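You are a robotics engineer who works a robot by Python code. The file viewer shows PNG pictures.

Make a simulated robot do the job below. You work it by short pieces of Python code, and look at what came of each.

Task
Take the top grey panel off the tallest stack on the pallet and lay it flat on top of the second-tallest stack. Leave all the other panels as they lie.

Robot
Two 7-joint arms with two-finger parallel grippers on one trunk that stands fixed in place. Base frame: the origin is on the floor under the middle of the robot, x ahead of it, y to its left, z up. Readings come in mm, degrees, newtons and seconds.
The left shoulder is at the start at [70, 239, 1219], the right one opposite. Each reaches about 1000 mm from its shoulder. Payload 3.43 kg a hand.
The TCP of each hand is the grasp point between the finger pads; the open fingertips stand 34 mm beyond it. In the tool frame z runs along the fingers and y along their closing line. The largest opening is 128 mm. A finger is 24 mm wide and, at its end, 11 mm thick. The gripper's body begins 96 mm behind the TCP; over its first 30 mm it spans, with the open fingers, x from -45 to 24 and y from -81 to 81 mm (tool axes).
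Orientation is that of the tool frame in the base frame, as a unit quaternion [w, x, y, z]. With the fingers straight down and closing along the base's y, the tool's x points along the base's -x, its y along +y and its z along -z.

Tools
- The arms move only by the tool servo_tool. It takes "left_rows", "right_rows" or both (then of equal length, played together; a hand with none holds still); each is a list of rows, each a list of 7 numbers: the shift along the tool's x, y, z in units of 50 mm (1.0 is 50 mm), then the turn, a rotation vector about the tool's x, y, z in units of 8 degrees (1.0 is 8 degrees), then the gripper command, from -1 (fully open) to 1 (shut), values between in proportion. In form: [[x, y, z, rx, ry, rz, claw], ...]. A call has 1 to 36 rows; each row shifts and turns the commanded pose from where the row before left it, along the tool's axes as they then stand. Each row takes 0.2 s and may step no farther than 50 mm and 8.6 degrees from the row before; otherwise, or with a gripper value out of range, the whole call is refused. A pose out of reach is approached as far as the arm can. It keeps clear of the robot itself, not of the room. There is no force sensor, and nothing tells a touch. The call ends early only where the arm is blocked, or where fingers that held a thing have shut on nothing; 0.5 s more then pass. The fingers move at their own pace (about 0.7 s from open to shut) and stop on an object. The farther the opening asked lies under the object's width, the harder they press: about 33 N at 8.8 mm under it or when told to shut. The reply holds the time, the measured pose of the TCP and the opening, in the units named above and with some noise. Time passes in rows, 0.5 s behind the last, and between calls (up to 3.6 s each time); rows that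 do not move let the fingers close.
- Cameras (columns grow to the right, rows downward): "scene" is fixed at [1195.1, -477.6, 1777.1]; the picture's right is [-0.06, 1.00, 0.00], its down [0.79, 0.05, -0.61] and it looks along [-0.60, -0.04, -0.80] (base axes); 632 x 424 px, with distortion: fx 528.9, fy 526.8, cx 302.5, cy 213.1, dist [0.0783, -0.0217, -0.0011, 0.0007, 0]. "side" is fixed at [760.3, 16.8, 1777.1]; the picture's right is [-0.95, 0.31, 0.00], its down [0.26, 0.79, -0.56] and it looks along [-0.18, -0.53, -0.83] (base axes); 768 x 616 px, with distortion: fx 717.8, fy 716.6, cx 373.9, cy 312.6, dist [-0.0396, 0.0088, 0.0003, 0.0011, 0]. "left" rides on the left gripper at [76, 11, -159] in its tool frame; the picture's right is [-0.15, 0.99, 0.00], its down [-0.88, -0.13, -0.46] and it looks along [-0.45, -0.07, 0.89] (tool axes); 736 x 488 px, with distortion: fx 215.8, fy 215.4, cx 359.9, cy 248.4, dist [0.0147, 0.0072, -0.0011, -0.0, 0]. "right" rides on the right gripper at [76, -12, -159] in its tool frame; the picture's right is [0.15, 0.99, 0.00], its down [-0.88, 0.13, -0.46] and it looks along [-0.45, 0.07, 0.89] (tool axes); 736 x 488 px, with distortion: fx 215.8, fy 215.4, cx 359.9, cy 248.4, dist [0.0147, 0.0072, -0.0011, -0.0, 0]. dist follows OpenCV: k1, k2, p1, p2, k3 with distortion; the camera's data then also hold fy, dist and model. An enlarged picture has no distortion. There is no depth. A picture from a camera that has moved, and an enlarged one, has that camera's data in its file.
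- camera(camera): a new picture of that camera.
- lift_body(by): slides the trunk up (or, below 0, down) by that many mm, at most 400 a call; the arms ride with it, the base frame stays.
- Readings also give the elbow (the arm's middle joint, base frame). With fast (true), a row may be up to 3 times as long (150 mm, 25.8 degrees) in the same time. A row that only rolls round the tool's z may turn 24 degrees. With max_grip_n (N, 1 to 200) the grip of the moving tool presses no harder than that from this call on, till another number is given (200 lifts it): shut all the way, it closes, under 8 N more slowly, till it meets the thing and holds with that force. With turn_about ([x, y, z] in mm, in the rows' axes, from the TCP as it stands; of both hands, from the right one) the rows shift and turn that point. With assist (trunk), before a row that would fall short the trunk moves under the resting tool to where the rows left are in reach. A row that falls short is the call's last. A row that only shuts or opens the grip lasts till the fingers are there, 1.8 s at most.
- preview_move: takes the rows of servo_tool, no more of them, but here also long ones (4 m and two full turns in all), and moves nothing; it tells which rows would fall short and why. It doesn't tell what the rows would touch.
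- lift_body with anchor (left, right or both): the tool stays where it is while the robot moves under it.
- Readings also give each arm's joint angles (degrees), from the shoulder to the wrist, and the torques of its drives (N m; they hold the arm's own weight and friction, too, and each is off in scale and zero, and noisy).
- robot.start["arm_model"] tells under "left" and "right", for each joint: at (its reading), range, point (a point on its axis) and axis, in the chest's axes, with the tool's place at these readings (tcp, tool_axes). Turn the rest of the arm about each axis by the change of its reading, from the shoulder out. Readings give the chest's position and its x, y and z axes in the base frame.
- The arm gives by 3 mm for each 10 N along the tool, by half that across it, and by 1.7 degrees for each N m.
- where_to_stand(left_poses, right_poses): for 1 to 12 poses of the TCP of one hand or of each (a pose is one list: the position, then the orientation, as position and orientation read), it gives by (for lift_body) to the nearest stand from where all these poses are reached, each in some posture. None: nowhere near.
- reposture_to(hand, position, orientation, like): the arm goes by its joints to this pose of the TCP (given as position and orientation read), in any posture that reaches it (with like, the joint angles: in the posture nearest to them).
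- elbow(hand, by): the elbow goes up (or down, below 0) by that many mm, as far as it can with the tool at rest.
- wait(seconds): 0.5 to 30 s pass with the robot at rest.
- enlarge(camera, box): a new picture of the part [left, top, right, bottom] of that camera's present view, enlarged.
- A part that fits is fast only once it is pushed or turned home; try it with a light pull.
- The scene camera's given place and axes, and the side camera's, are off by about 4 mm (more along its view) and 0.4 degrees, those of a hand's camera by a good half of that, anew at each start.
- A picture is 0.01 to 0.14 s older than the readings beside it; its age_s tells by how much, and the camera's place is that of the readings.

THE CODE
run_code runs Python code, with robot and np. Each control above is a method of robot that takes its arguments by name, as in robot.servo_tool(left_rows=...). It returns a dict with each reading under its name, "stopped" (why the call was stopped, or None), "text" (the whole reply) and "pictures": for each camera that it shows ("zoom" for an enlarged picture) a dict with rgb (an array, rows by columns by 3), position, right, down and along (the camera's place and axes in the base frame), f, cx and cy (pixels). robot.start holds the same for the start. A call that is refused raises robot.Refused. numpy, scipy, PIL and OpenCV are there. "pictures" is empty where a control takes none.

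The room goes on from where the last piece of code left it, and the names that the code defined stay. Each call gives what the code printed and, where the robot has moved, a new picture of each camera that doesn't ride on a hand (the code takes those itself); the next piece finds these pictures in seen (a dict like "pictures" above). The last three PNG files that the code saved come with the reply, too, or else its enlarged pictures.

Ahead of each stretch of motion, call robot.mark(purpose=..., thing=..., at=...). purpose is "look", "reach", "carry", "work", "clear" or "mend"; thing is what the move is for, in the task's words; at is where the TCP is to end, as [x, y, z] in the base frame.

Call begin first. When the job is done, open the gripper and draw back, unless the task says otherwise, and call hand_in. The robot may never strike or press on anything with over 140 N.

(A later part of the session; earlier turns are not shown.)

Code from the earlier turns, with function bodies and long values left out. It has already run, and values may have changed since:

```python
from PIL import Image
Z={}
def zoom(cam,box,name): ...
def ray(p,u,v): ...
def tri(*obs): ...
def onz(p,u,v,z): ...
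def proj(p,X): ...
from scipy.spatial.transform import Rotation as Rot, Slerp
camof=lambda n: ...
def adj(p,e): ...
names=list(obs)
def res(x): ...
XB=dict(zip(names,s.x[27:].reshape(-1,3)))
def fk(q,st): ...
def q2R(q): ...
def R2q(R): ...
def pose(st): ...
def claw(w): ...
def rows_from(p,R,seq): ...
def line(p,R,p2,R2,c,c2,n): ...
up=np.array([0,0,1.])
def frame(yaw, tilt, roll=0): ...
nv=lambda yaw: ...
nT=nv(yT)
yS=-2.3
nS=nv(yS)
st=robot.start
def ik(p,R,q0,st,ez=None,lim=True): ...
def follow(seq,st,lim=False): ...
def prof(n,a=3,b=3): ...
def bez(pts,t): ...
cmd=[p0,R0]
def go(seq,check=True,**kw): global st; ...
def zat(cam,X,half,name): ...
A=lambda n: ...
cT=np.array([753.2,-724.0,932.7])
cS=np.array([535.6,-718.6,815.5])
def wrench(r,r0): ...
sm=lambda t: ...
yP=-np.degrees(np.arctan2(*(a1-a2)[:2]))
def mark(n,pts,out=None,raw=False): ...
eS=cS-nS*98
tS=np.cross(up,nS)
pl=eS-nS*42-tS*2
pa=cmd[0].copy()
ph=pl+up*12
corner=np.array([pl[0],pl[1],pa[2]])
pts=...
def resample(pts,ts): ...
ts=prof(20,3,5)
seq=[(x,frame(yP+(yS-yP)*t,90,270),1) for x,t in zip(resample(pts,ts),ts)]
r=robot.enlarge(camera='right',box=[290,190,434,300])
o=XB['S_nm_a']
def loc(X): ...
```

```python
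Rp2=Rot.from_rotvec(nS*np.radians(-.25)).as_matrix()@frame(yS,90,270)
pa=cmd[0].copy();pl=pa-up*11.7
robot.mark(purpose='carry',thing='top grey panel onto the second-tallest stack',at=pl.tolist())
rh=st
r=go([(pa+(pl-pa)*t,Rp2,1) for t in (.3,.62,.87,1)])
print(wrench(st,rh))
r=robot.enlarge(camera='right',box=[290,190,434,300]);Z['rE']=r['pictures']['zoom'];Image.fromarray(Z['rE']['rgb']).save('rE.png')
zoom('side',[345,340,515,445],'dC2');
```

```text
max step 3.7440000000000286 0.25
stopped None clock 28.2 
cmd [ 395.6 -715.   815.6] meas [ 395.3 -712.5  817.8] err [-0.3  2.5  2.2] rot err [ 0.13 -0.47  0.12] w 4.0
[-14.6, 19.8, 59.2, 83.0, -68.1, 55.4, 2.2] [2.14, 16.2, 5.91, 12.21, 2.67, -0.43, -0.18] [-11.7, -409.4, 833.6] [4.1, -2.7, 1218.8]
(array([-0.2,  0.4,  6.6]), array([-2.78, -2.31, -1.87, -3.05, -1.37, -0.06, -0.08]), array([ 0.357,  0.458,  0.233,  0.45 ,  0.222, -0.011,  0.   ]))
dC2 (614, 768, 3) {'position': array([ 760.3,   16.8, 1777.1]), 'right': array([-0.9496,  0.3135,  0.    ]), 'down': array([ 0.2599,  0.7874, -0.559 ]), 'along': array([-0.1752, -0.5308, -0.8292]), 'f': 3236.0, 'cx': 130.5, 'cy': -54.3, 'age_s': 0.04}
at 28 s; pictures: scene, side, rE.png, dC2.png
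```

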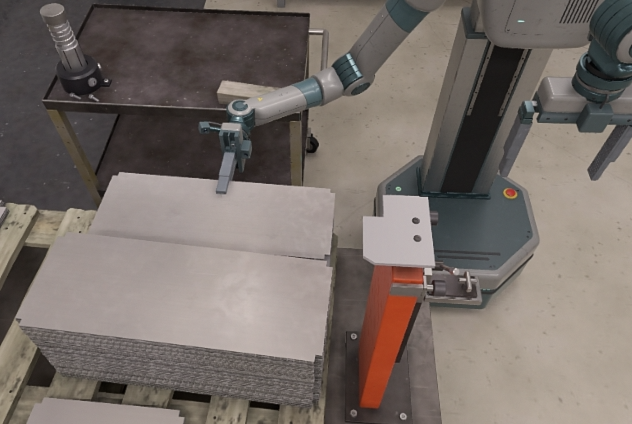

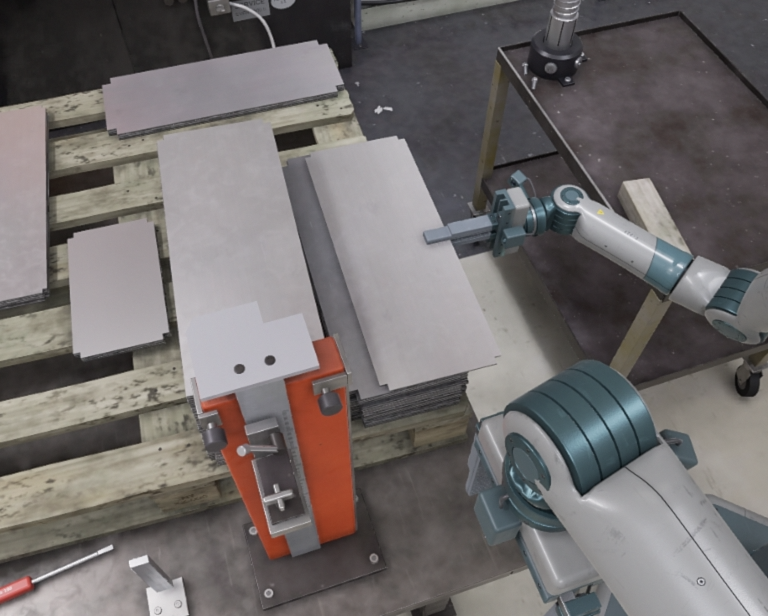

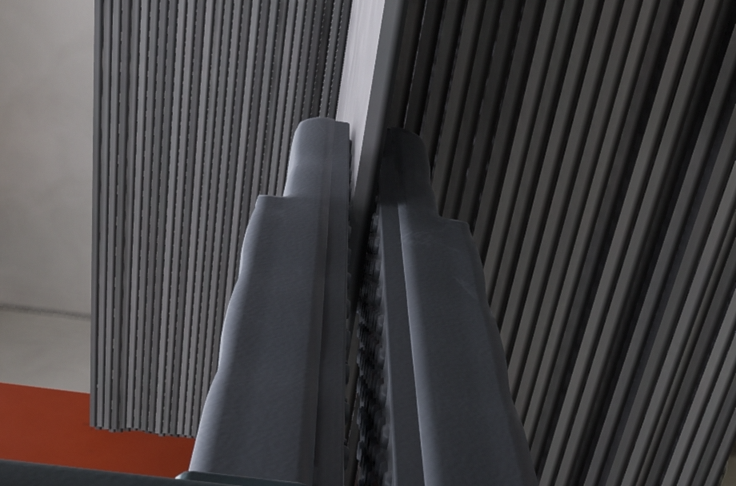

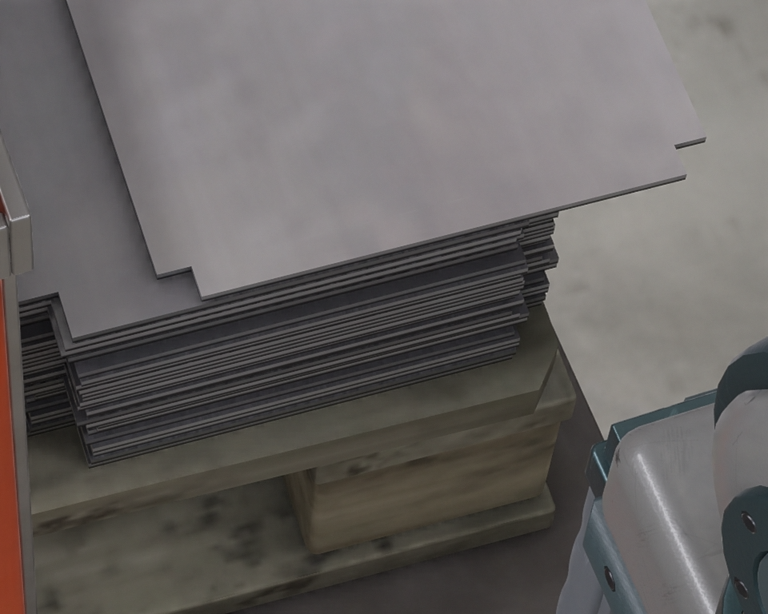

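```python
c18=claw(18)
pq=pl-nS*51+up*14
robot.mark(purpose='clear',thing='top grey panel',at=pq.tolist())
seq=[(pl,Rp2,c18)]+[(pl-nS*d+up*z,Rp2,c18) for d,z in((5,0),(17,0),(31,0),(43,0.5),(50,3),(53,8),(52.5,12.5),(51,14))]
r=go(seq)
r=robot.enlarge(camera='right',box=[300,180,424,262]);Z['rF']=r['pictures']['zoom'];Image.fromarray(Z['rF']['rgb']).save('rF.png')
zoom('side',[345,340,515,445],'dC2');zat('side',pl,64,'dH');
```

```text
max step 13.999999999999964 0.0
stopped None clock 30.6 
cmd [ 344.7 -712.9  829.6] meas [ 343.6 -711.6  831.7] err [-1.1  1.3  2.1] rot err [ 0.25 -0.01  0.24] w 17.8
[-19.6, 18.1, 63.5, 87.2, -66.8, 58.1, 4.5] [-1.62, 14.0, 5.08, 9.47, 1.31, -0.18, -0.02] [-50.7, -400.9, 839.5] [3.1, -2.7, 1218.3]
dC2 (614, 768, 3) {'position': array([ 760.3,   16.8, 1777.1]), 'right': array([-0.9496,  0.3135,  0.    ]), 'down': array([ 0.2599,  0.7874, -0.559 ]), 'along': array([-0.1752, -0.5308, -0.8292]), 'f': 3236.0, 'cx': 130.5, 'cy': -54.3, 'age_s': 0.046}
at 31 s; pictures: scene, side, rF.png, dC2.png, dH.png
```

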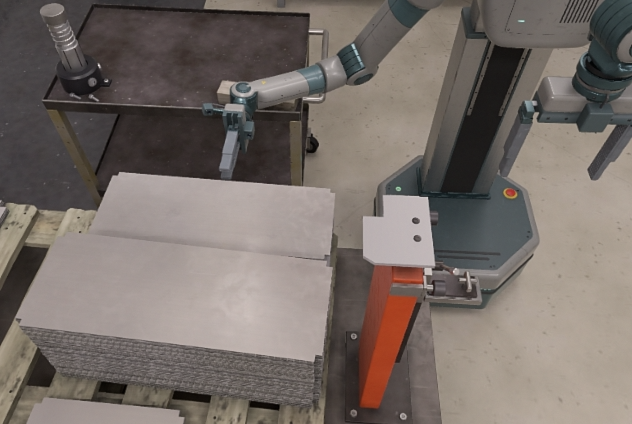

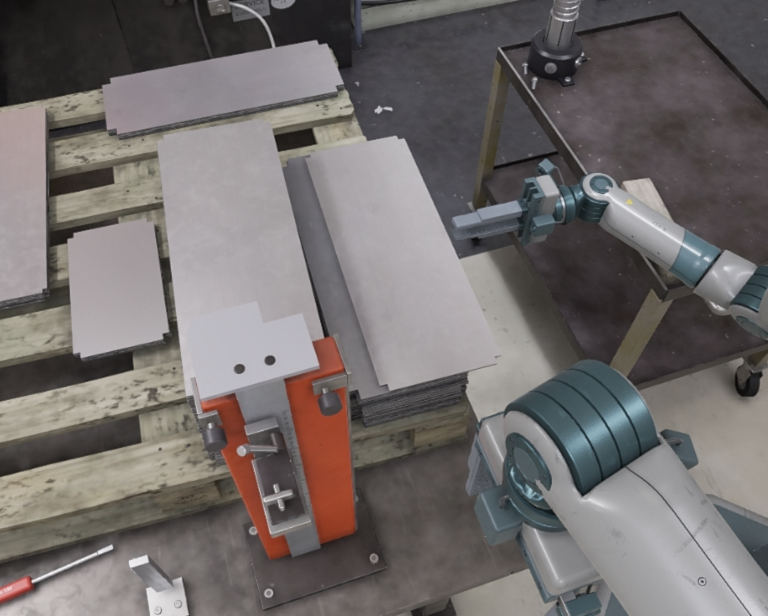

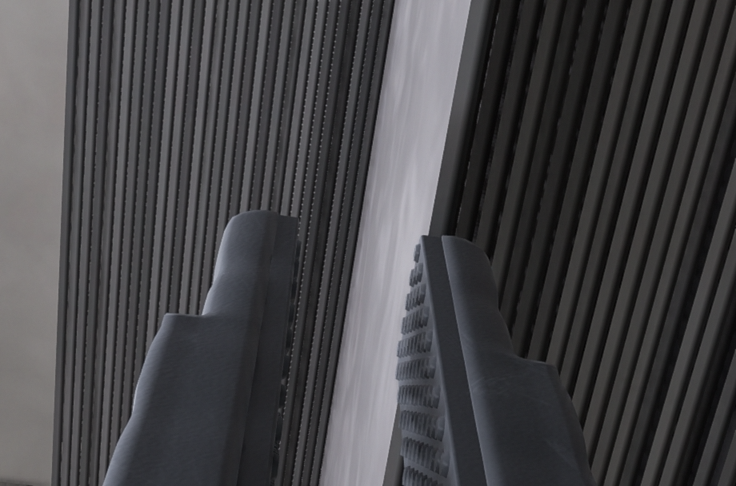

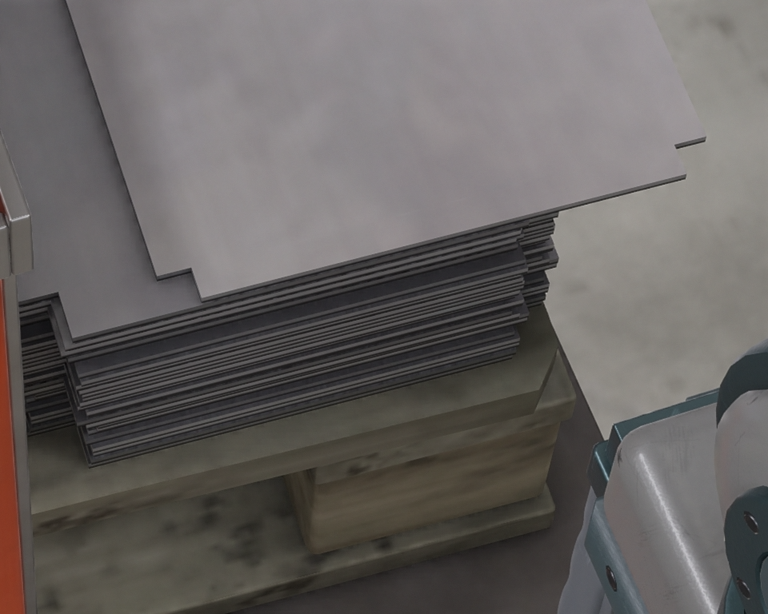

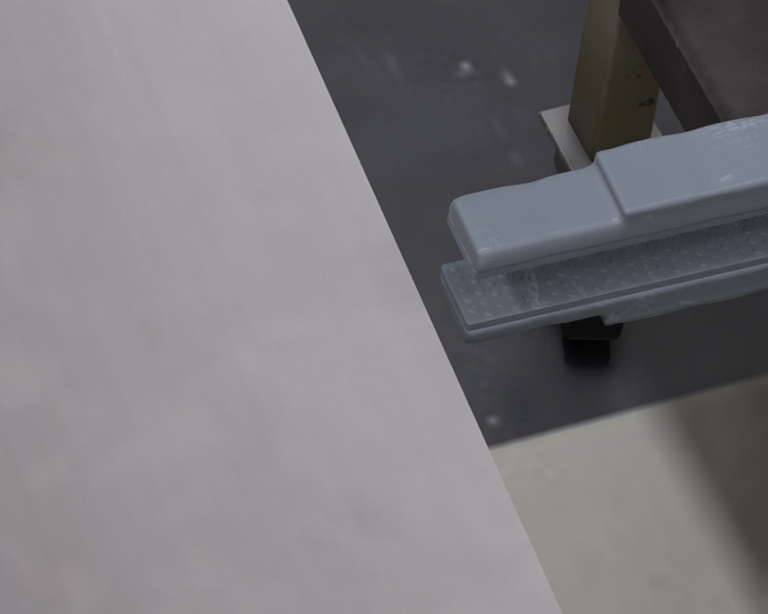

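```python
pa=cmd[0].copy();pf=pa+nS*59
robot.mark(purpose='work',thing='top grey panel: push it flush on the second-tallest stack',at=pf.tolist())
rb=st
r=go([(pa+(pf-pa)*t,Rp2,c18) for t in prof(10,2,3)])
print(wrench(st,rb))
zoom('side',[345,340,485,445],'dC2');zoom('side',[275,120,420,200],'dK');zoom('scene',[280,195,385,285],'sB2');
```

```text
max step 7.866666666666694 0.0
stopped None clock 33.0 
cmd [ 403.6 -715.3  829.6] meas [ 403.3 -713.8  831. ] err [-0.3  1.5  1.4] rot err [0.31 0.05 0.06] w 17.7
[-14.3, 20.1, 59.2, 85.3, -70.7, 54.5, 5.8] [2.8, 14.76, 3.06, 8.94, 0.85, -0.19, -0.17] [-12.5, -412.3, 834.6] [2.8, -2.6, 1217.9]
(array([-11.6,   3.1,   2.1]), array([ 4.42,  0.76, -2.02, -0.53, -0.46, -0.01, -0.15]), array([ 0.365,  0.459,  0.235,  0.451,  0.219, -0.028,  0.   ]))
dC2 (614, 768, 3) {'position': array([ 760.3,   16.8, 1777.1]), 'right': array([-0.9496,  0.3135,  0.    ]), 'down': array([ 0.2599,  0.7874, -0.559 ]), 'along': array([-0.1752, -0.5308, -0.8292]), 'f': 3931.8, 'cx': 158.5, 'cy': -132.0, 'age_s': 0.035}
dK (614, 768, 3) {'position': array([ 760.3,   16.8, 1777.1]), 'right': array([-0.9496,  0.3135,  0.    ]), 'down': array([ 0.2599,  0.7874, -0.559 ]), 'along': array([-0.1752, -0.5308, -0.8292]), 'f': 3788.4, 'cx': 524.4, 'cy': 1116.5, 'age_s': 0.035}
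sB2 (421, 632, 3) {'position': array([1195.1, -477.6, 1777.1]), 'right': array([-0.0615,  0.9981,  0.    ]), 'down': array([ 0.7943,  0.0489, -0.6055]), 'along': array([-0.6044, -0.0372, -0.7958]), 'f': 2468.9, 'cx': 176.3, 'cy': 84.8, 'age_s': 0.054}
at 33 s; pictures: scene, side, dC2.png, dK.png, sB2.png
```

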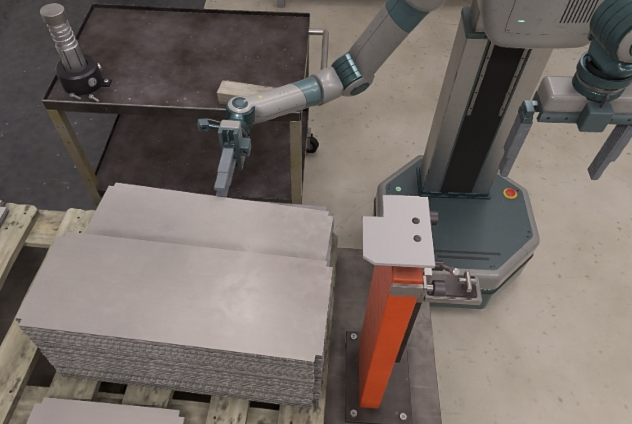

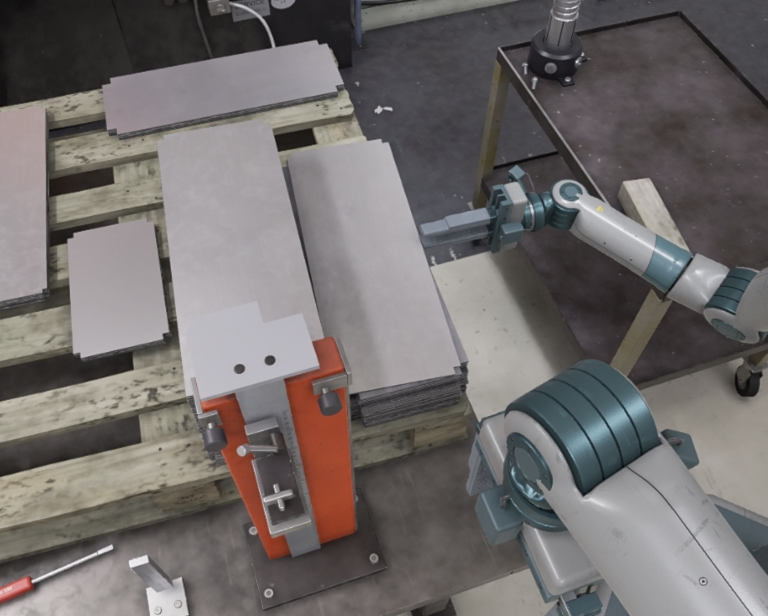

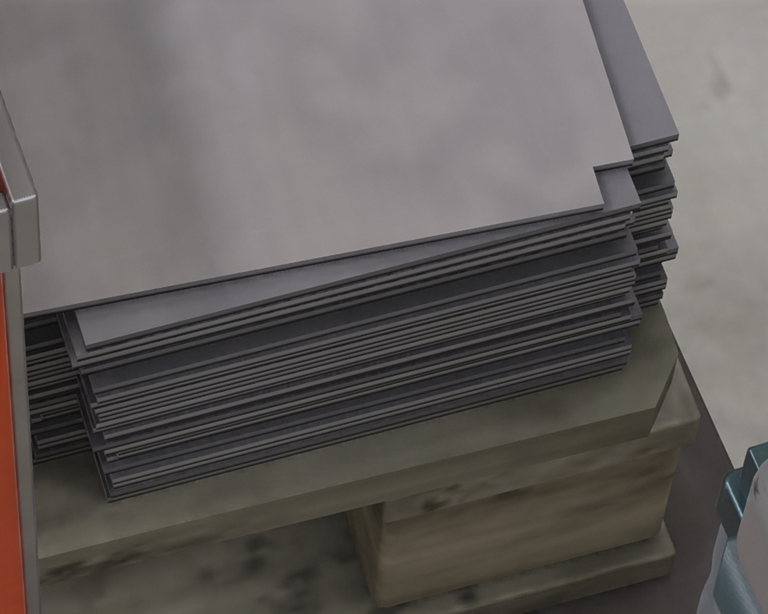

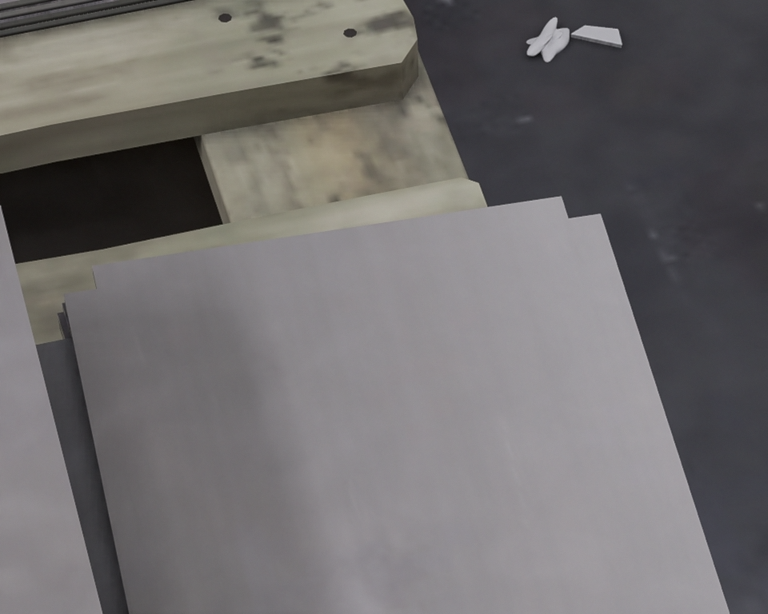

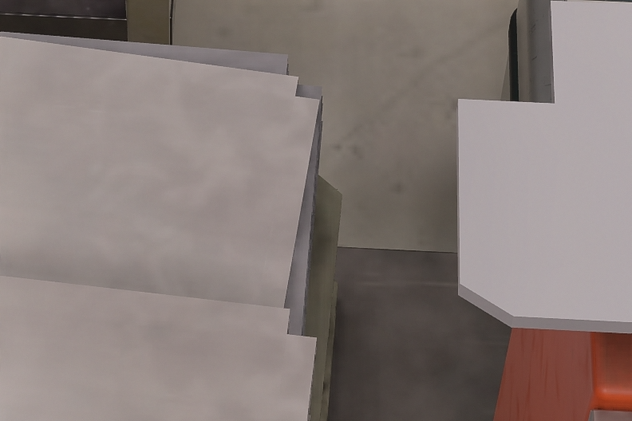

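```python
zP=XB['S_nm_a'][2]+4
n_a=loc(onz(A('dC2'),633,160,zP));f_a=loc(onz(A('dK'),600,214,zP));f_p=loc(onz(A('dK'),65,294,zP))
print(n_a,loc(onz(A('sB2'),298,77,zP)),f_a,f_p,'skew',np.degrees(np.arctan2(n_a[0]-f_a[0],n_a[1]-f_a[1])))
print('stack top sheet',loc(onz(A('dC2'),678.5,134,zP-4)),loc(onz(A('dC'),680,134,zP-4)))
print('z',loc(tri((A('dC2'),633,160),(A('sB2'),298,77))[0]))
pa=cmd[0].copy()
Rn=frame(yS-25,90,270);cor=np.array([-11,0,33.8])
c0=pa+Rp2@cor;c1=c0-tS*232
ts=prof(16,2,4)
path=[bez([c0,c0-nS*42,c0-nS*30-tS*120,c1-nS*50,c1-nS*20],t) for t in np.linspace(0,1,200)]
seq=[]
for x,t in zip(resample(path,ts),ts):
    R=frame(yS-25*t,90,270);seq.append((x-R@cor,R,c18))
    print(((x-c0)@nS).round(1),((x-c0)@tS).round())
seq+=[(c1-nS*d-Rn@cor,Rn,c18) for d in(16,12,8,4.5,2,1)]
print(robot.preview_move(right_rows=rows_from(cmd[0],cmd[1],seq))['text'])
zoom('left',[130,205,255,285],'lA2');
```

```text
[16.9  6.3  4. ] [16.6  6.1  4. ] [ -17.1 -498.2    4. ] [ 178.5 -511.9    4. ] skew 3.855530695940169
stack top sheet [ 0.5 -0.2  0. ] [ 0.1 -0.1  0. ]
z [16.8  6.2  4.1]
-6.3 -1.0
-16.0 -9.0
-23.8 -27.0
-28.2 -46.0
-31.1 -65.0
-33.2 -84.0
-34.7 -103.0
-35.7 -123.0
-36.5 -142.0
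-36.8 -161.0
-36.6 -181.0
-35.4 -200.0
-33.1 -215.0
-29.2 -226.0
-23.8 -231.0
-20.0 -232.0
every row is in reach
lA2 (486, 736, 3) {'position': array([ 516.2, -104.4, 1308.2]), 'right': array([0.146 , 0.9892, 0.0021]), 'down': array([ 0.8824, -0.1311,  0.4518]), 'along': array([ 0.4473, -0.0641, -0.892 ]), 'f': 1316.5, 'cx': 1370.9, 'cy': 263.2, 'age_s': 0.051}
at 33 s; pictures: scene, side, lA2.png
```

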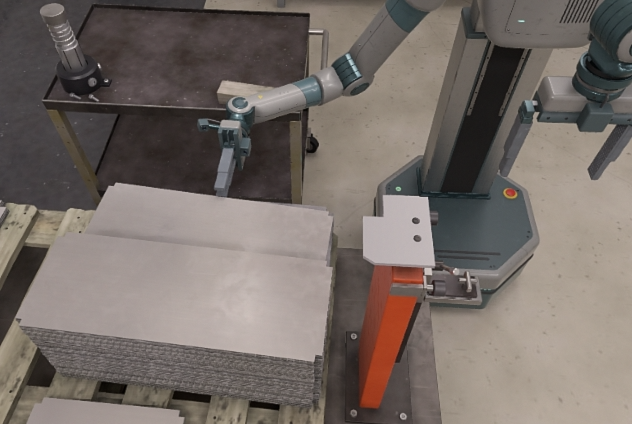

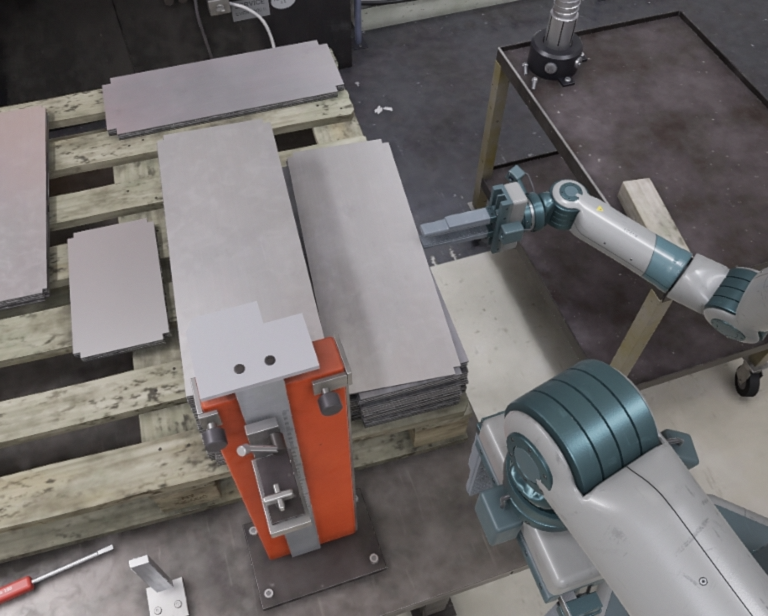

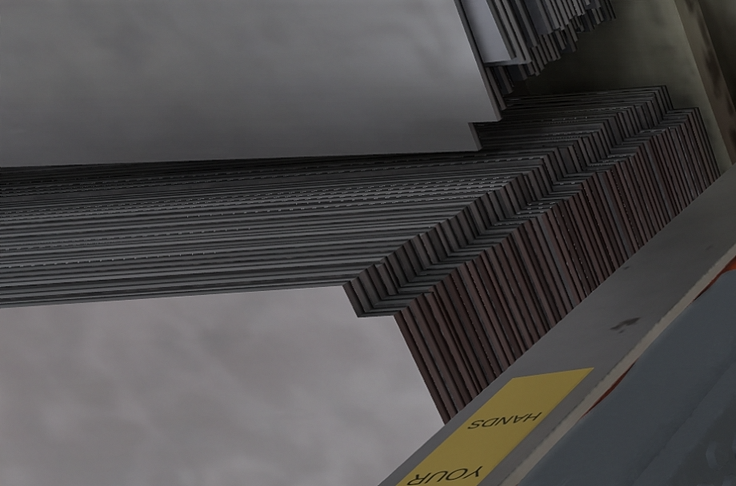

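```python
robot.mark(purpose='mend',thing='top grey panel: square its jutting end on the stack',at=seq[-1][0].tolist())
r=go(seq[:16])
r=robot.enlarge(camera='right',box=[300,180,424,262]);Z['rF']=r['pictures']['zoom'];Image.fromarray(Z['rF']['rgb']).save('rF.png')
zat('side',c1,64,'dH');zat('scene',c1,53,'sM');
```

```text
max step 18.33184464565428 1.923076923076927
stopped None clock 36.6 
cmd [ 373.5 -930.9  829.6] meas [ 374.7 -928.4  830.4] err [1.2 2.5 0.8] rot err [0.23 0.24 0.3 ] w 18.1
[-3.8, 33.3, 67.1, 57.9, -71.8, 43.8, -3.1] [3.34, 21.16, 2.68, 9.43, 1.0, -0.01, -0.11] [60.7, -497.7, 878.1] [4.6, -3.5, 1219.0]
at 37 s; pictures: scene, side, rF.png, dH.png, sM.png
```

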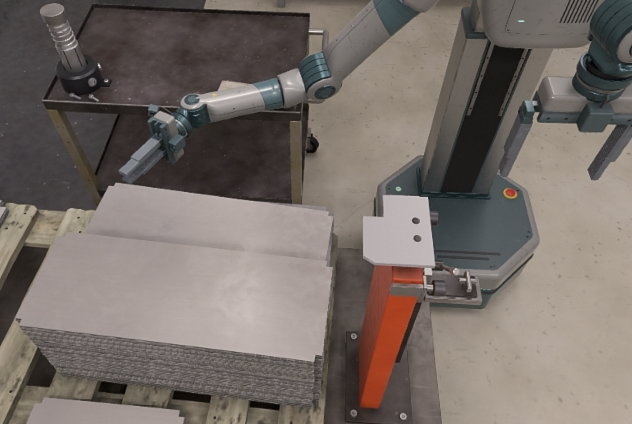

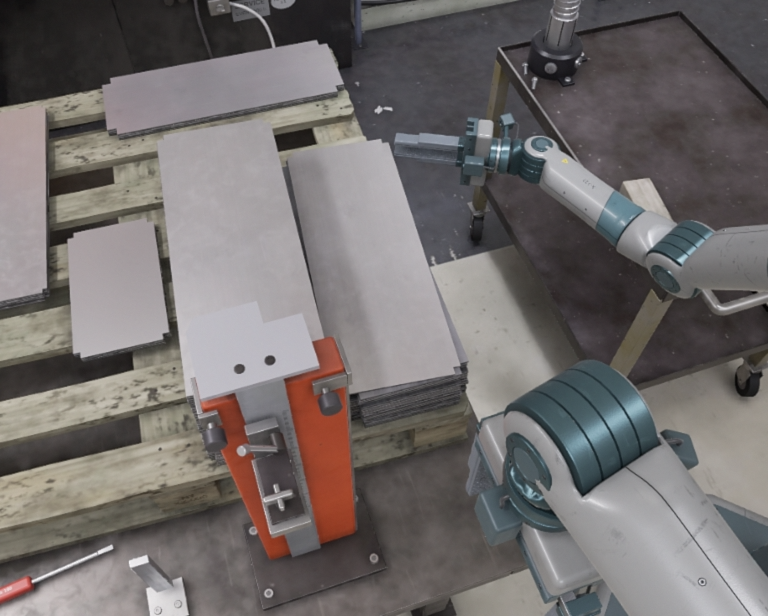

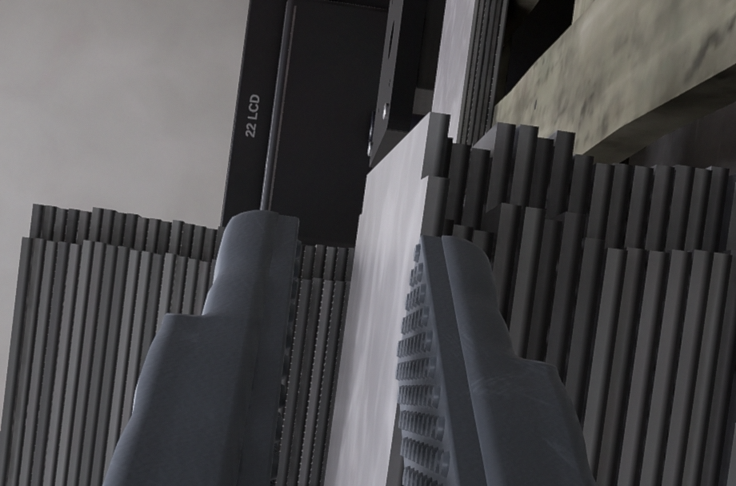

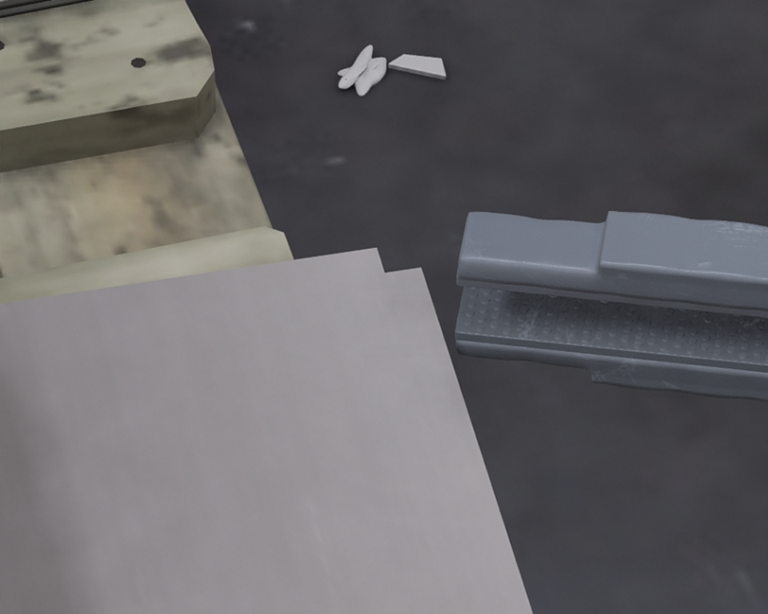

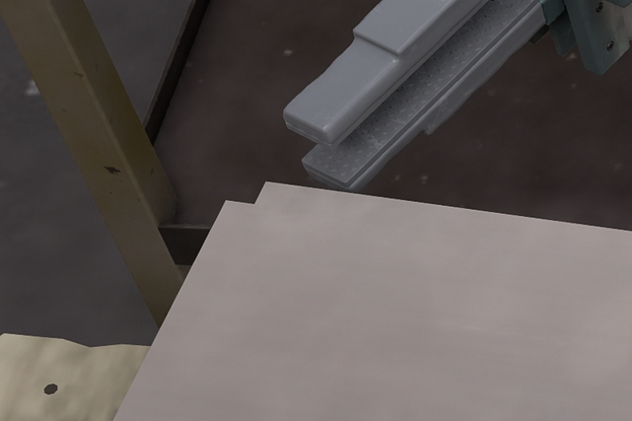

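```python
pa=cmd[0].copy()
robot.mark(purpose='mend',thing='top grey panel: square its jutting end on the stack',at=(pa+nS*17.5).tolist())
r=go([(pa+nS*d+up*.5,Rn,c18) for d in(2.5,6.5,10.5,14,16.5,17.5)])
zoom('side',[345,340,485,445],'dC2');zoom('side',[275,120,420,200],'dK');zoom('left',[130,205,255,285],'lA2');
```

```text
max step 3.9999999999999933 0.0
stopped None clock 38.2 
cmd [ 391.  -931.7  830.1] meas [ 391.5 -929.1  831.8] err [0.5 2.6 1.7] rot err [0.17 0.2  0.12] w 18.1
[-2.3, 33.7, 65.5, 57.4, -72.3, 42.5, -3.1] [5.48, 21.04, 1.55, 9.62, 0.99, 0.31, -0.15] [70.2, -500.6, 880.4] [4.4, -3.6, 1219.0]
dC2 (614, 768, 3) {'position': array([ 760.3,   16.8, 1777.1]), 'right': array([-0.9496,  0.3135,  0.    ]), 'down': array([ 0.2599,  0.7874, -0.559 ]), 'along': array([-0.1752, -0.5308, -0.8292]), 'f': 3931.8, 'cx': 158.5, 'cy': -132.0, 'age_s': 0.046}
dK (614, 768, 3) {'position': array([ 760.3,   16.8, 1777.1]), 'right': array([-0.9496,  0.3135,  0.    ]), 'down': array([ 0.2599,  0.7874, -0.559 ]), 'along': array([-0.1752, -0.5308, -0.8292]), 'f': 3788.4, 'cx': 524.4, 'cy': 1116.5, 'age_s': 0.046}
lA2 (486, 736, 3) {'position': array([ 516.7, -104.5, 1308. ]), 'right': array([0.1456, 0.9893, 0.0022]), 'down': array([ 0.8826, -0.1308,  0.4515]), 'along': array([ 0.447 , -0.0638, -0.8922]), 'f': 1316.5, 'cx': 1370.9, 'cy': 263.2, 'age_s': 0.028}
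at 38 s; pictures: scene, side, dC2.png, dK.png, lA2.png
```

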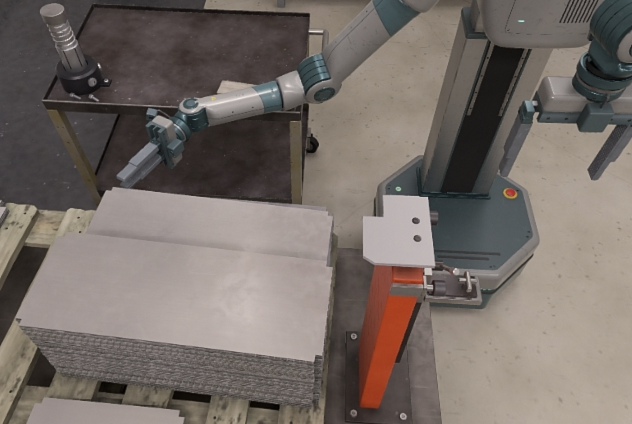

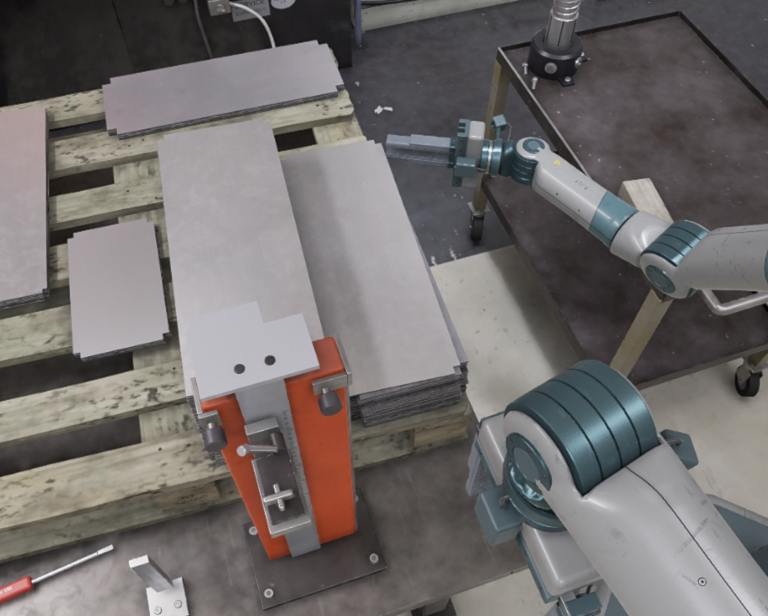

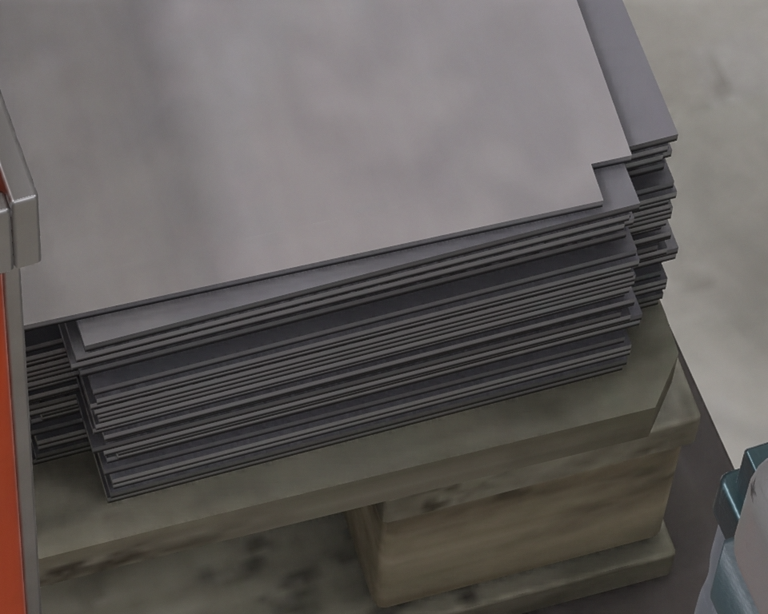

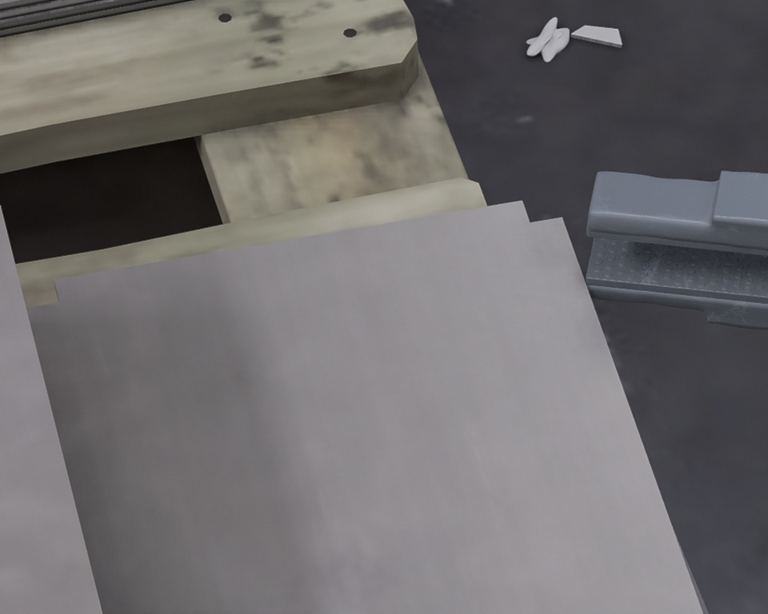

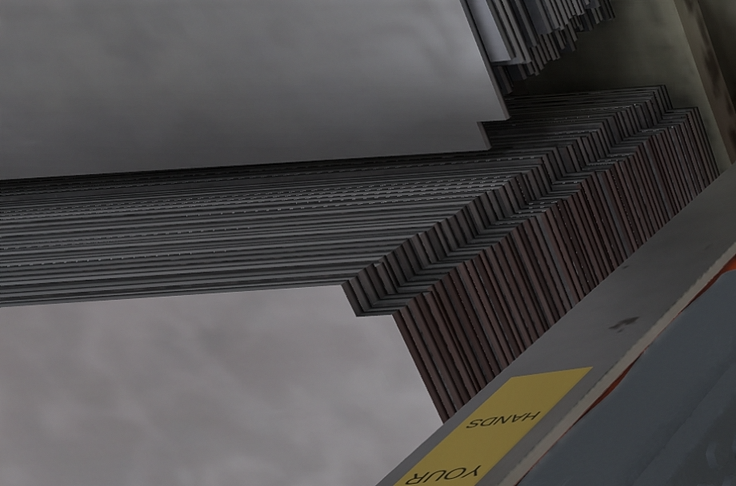

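```python
pa=cmd[0].copy();pe2=pa-nS*70+tS*70+up*150
robot.mark(purpose='clear',thing='top grey panel',at=pe2.tolist())
r=go([(bez([pa,pa-nS*55+tS*15,pe2],t),Rn,c18+(-1-c18)*sm((t-.15)/.7)) for t in prof(9,2,2)])
zoom('side',[345,340,485,445],'dC2');zoom('side',[275,120,420,200],'dK');zoom('scene',[280,195,385,285],'sB2');zoom('scene',[0,180,150,345],'sC2');zoom('scene',[0,170,200,424],'s22')
n_a=loc(onz(A('dC2'),631,156,zP));f_a=loc(onz(A('dK'),562,217,zP))
print(n_a,f_a,np.degrees(np.arctan2(n_a[0]-f_a[0],n_a[1]-f_a[1])))
```

```text
max step 36.81340773080759 0.0
stopped None clock 40.6 
cmd [ 323.8 -858.9  980.1] meas [ 323.5 -857.1  981.7] err [-0.3  1.8  1.6] rot err [-0.07 -0.04  0.19] w 127.8
[-26.9, 30.3, 67.3, 96.6, -87.5, 30.0, 40.1] [-2.32, 17.04, 7.1, 8.11, 0.69, -0.73, -0.12] [-79.8, -481.8, 896.8] [3.1, -2.7, 1218.5]
dC2 (614, 768, 3) {'position': array([ 760.3,   16.8, 1777.1]), 'right': array([-0.9496,  0.3135,  0.    ]), 'down': array([ 0.2599,  0.7874, -0.559 ]), 'along': array([-0.1752, -0.5308, -0.8292]), 'f': 3931.8, 'cx': 158.5, 'cy': -132.0, 'age_s': 0.035}
dK (614, 768, 3) {'position': array([ 760.3,   16.8, 1777.1]), 'right': array([-0.9496,  0.3135,  0.    ]), 'down': array([ 0.2599,  0.7874, -0.559 ]), 'along': array([-0.1752, -0.5308, -0.8292]), 'f': 3788.4, 'cx': 524.4, 'cy': 1116.5, 'age_s': 0.035}
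sB2 (421, 632, 3) {'position': array([1195.1, -477.6, 1777.1]), 'right': array([-0.0615,  0.9981,  0.    ]), 'down': array([ 0.7943,  0.0489, -0.6055]), 'along': array([-0.6044, -0.0372, -0.7958]), 'f': 2468.9, 'cx': 176.3, 'cy': 84.8, 'age_s': 0.054}
sC2 (421, 632, 3) {'position': array([1195.1, -477.6, 1777.1]), 'right': array([-0.0615,  0.9981,  0.    ]), 'down': array([ 0.7943,  0.0489, -0.6055]), 'along': array([-0.6044, -0.0372, -0.7958]), 'f': 1357.8, 'cx': 828.8, 'cy': 84.5, 'age_s': 0.054}
s22 (421, 632, 3) {'position': array([1195.1, -477.6, 1777.1]), 'right': array([-0.0615,  0.9981,  0.    ]), 'down': array([ 0.7943,  0.0489, -0.6055]), 'along': array([-0.6044, -0.0372, -0.7958]), 'f': 883.4, 'cx': 539.2, 'cy': 72.0, 'age_s': 0.054}
[17.   4.9  4. ] [  -3.4 -500.6    4. ] 2.3109792189589875
at 41 s; pictures: scene, side, sB2.png, sC2.png, s22.png
```

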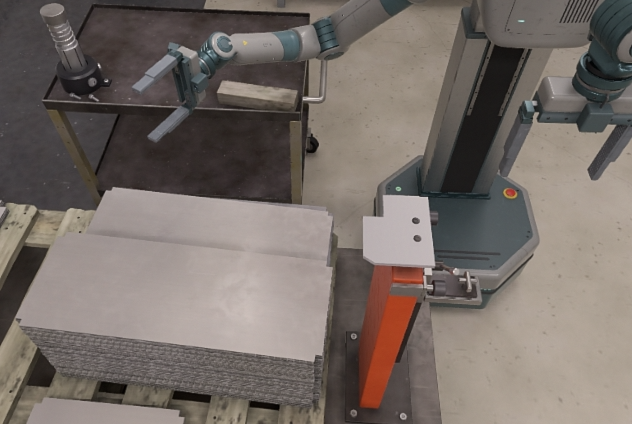

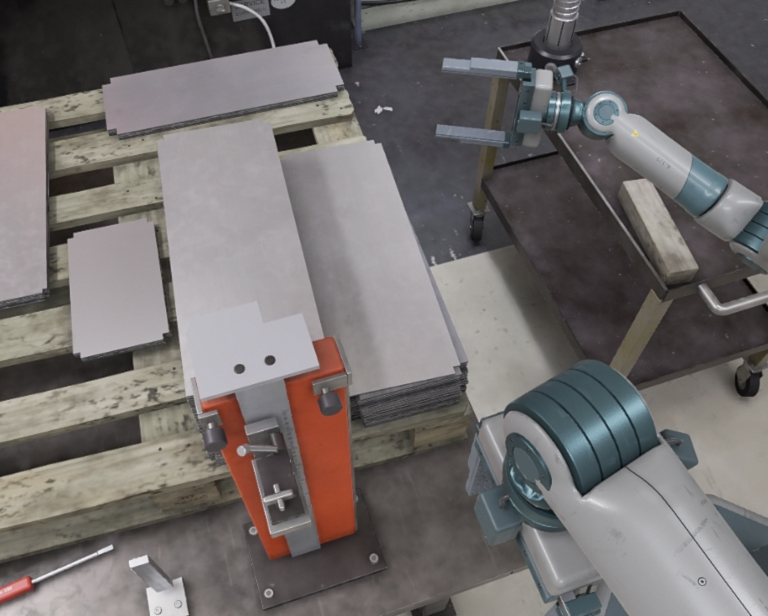

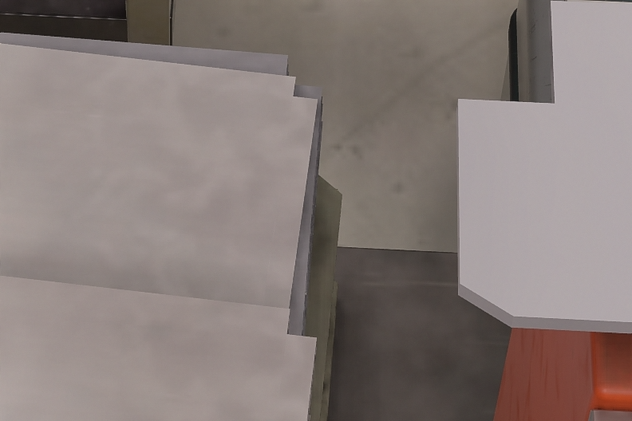

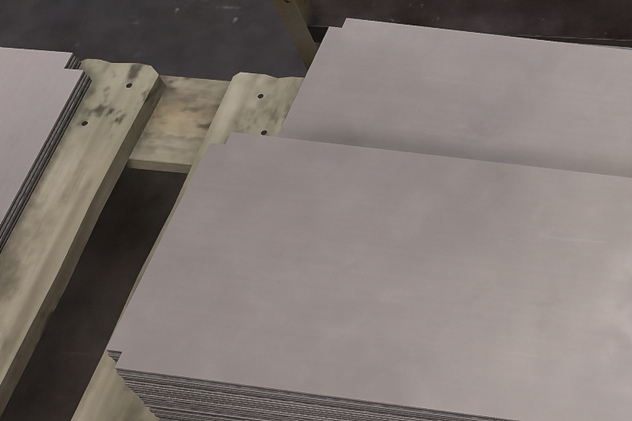

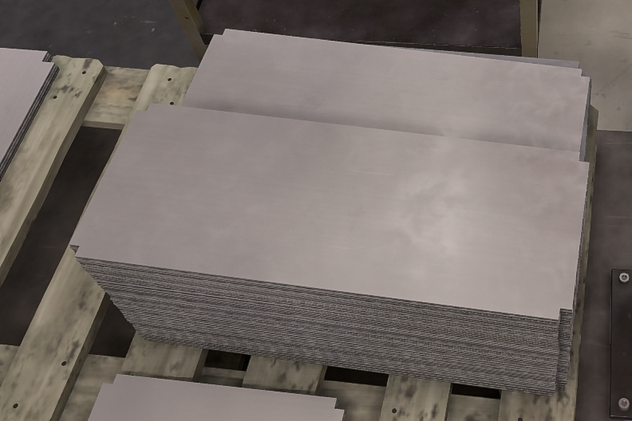

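```python
print('near',loc(tri((A('dC2'),631,156),(A('sB2'),296,77))[0]),'far',loc(tri((A('dK'),562,217),(A('sC2'),346,18))[0]))
print('tall top shift',(onz(A('sB2'),289,309,928.8)-XB['T_nm_a']).round(1),(onz(A('sC2'),231,132,928.8)-XB['T_fm_a']).round(1))
```

```text
near [17.2  5.2  4.6] far [  -3.3 -500.2    4.2]
tall top shift [-7.3  0.6 -4. ] [-9.3  1.1 -4.1]
at 41 s; pictures: none, as the robot has not moved
```

Request:
hand_in()

```text
Handed in.
```

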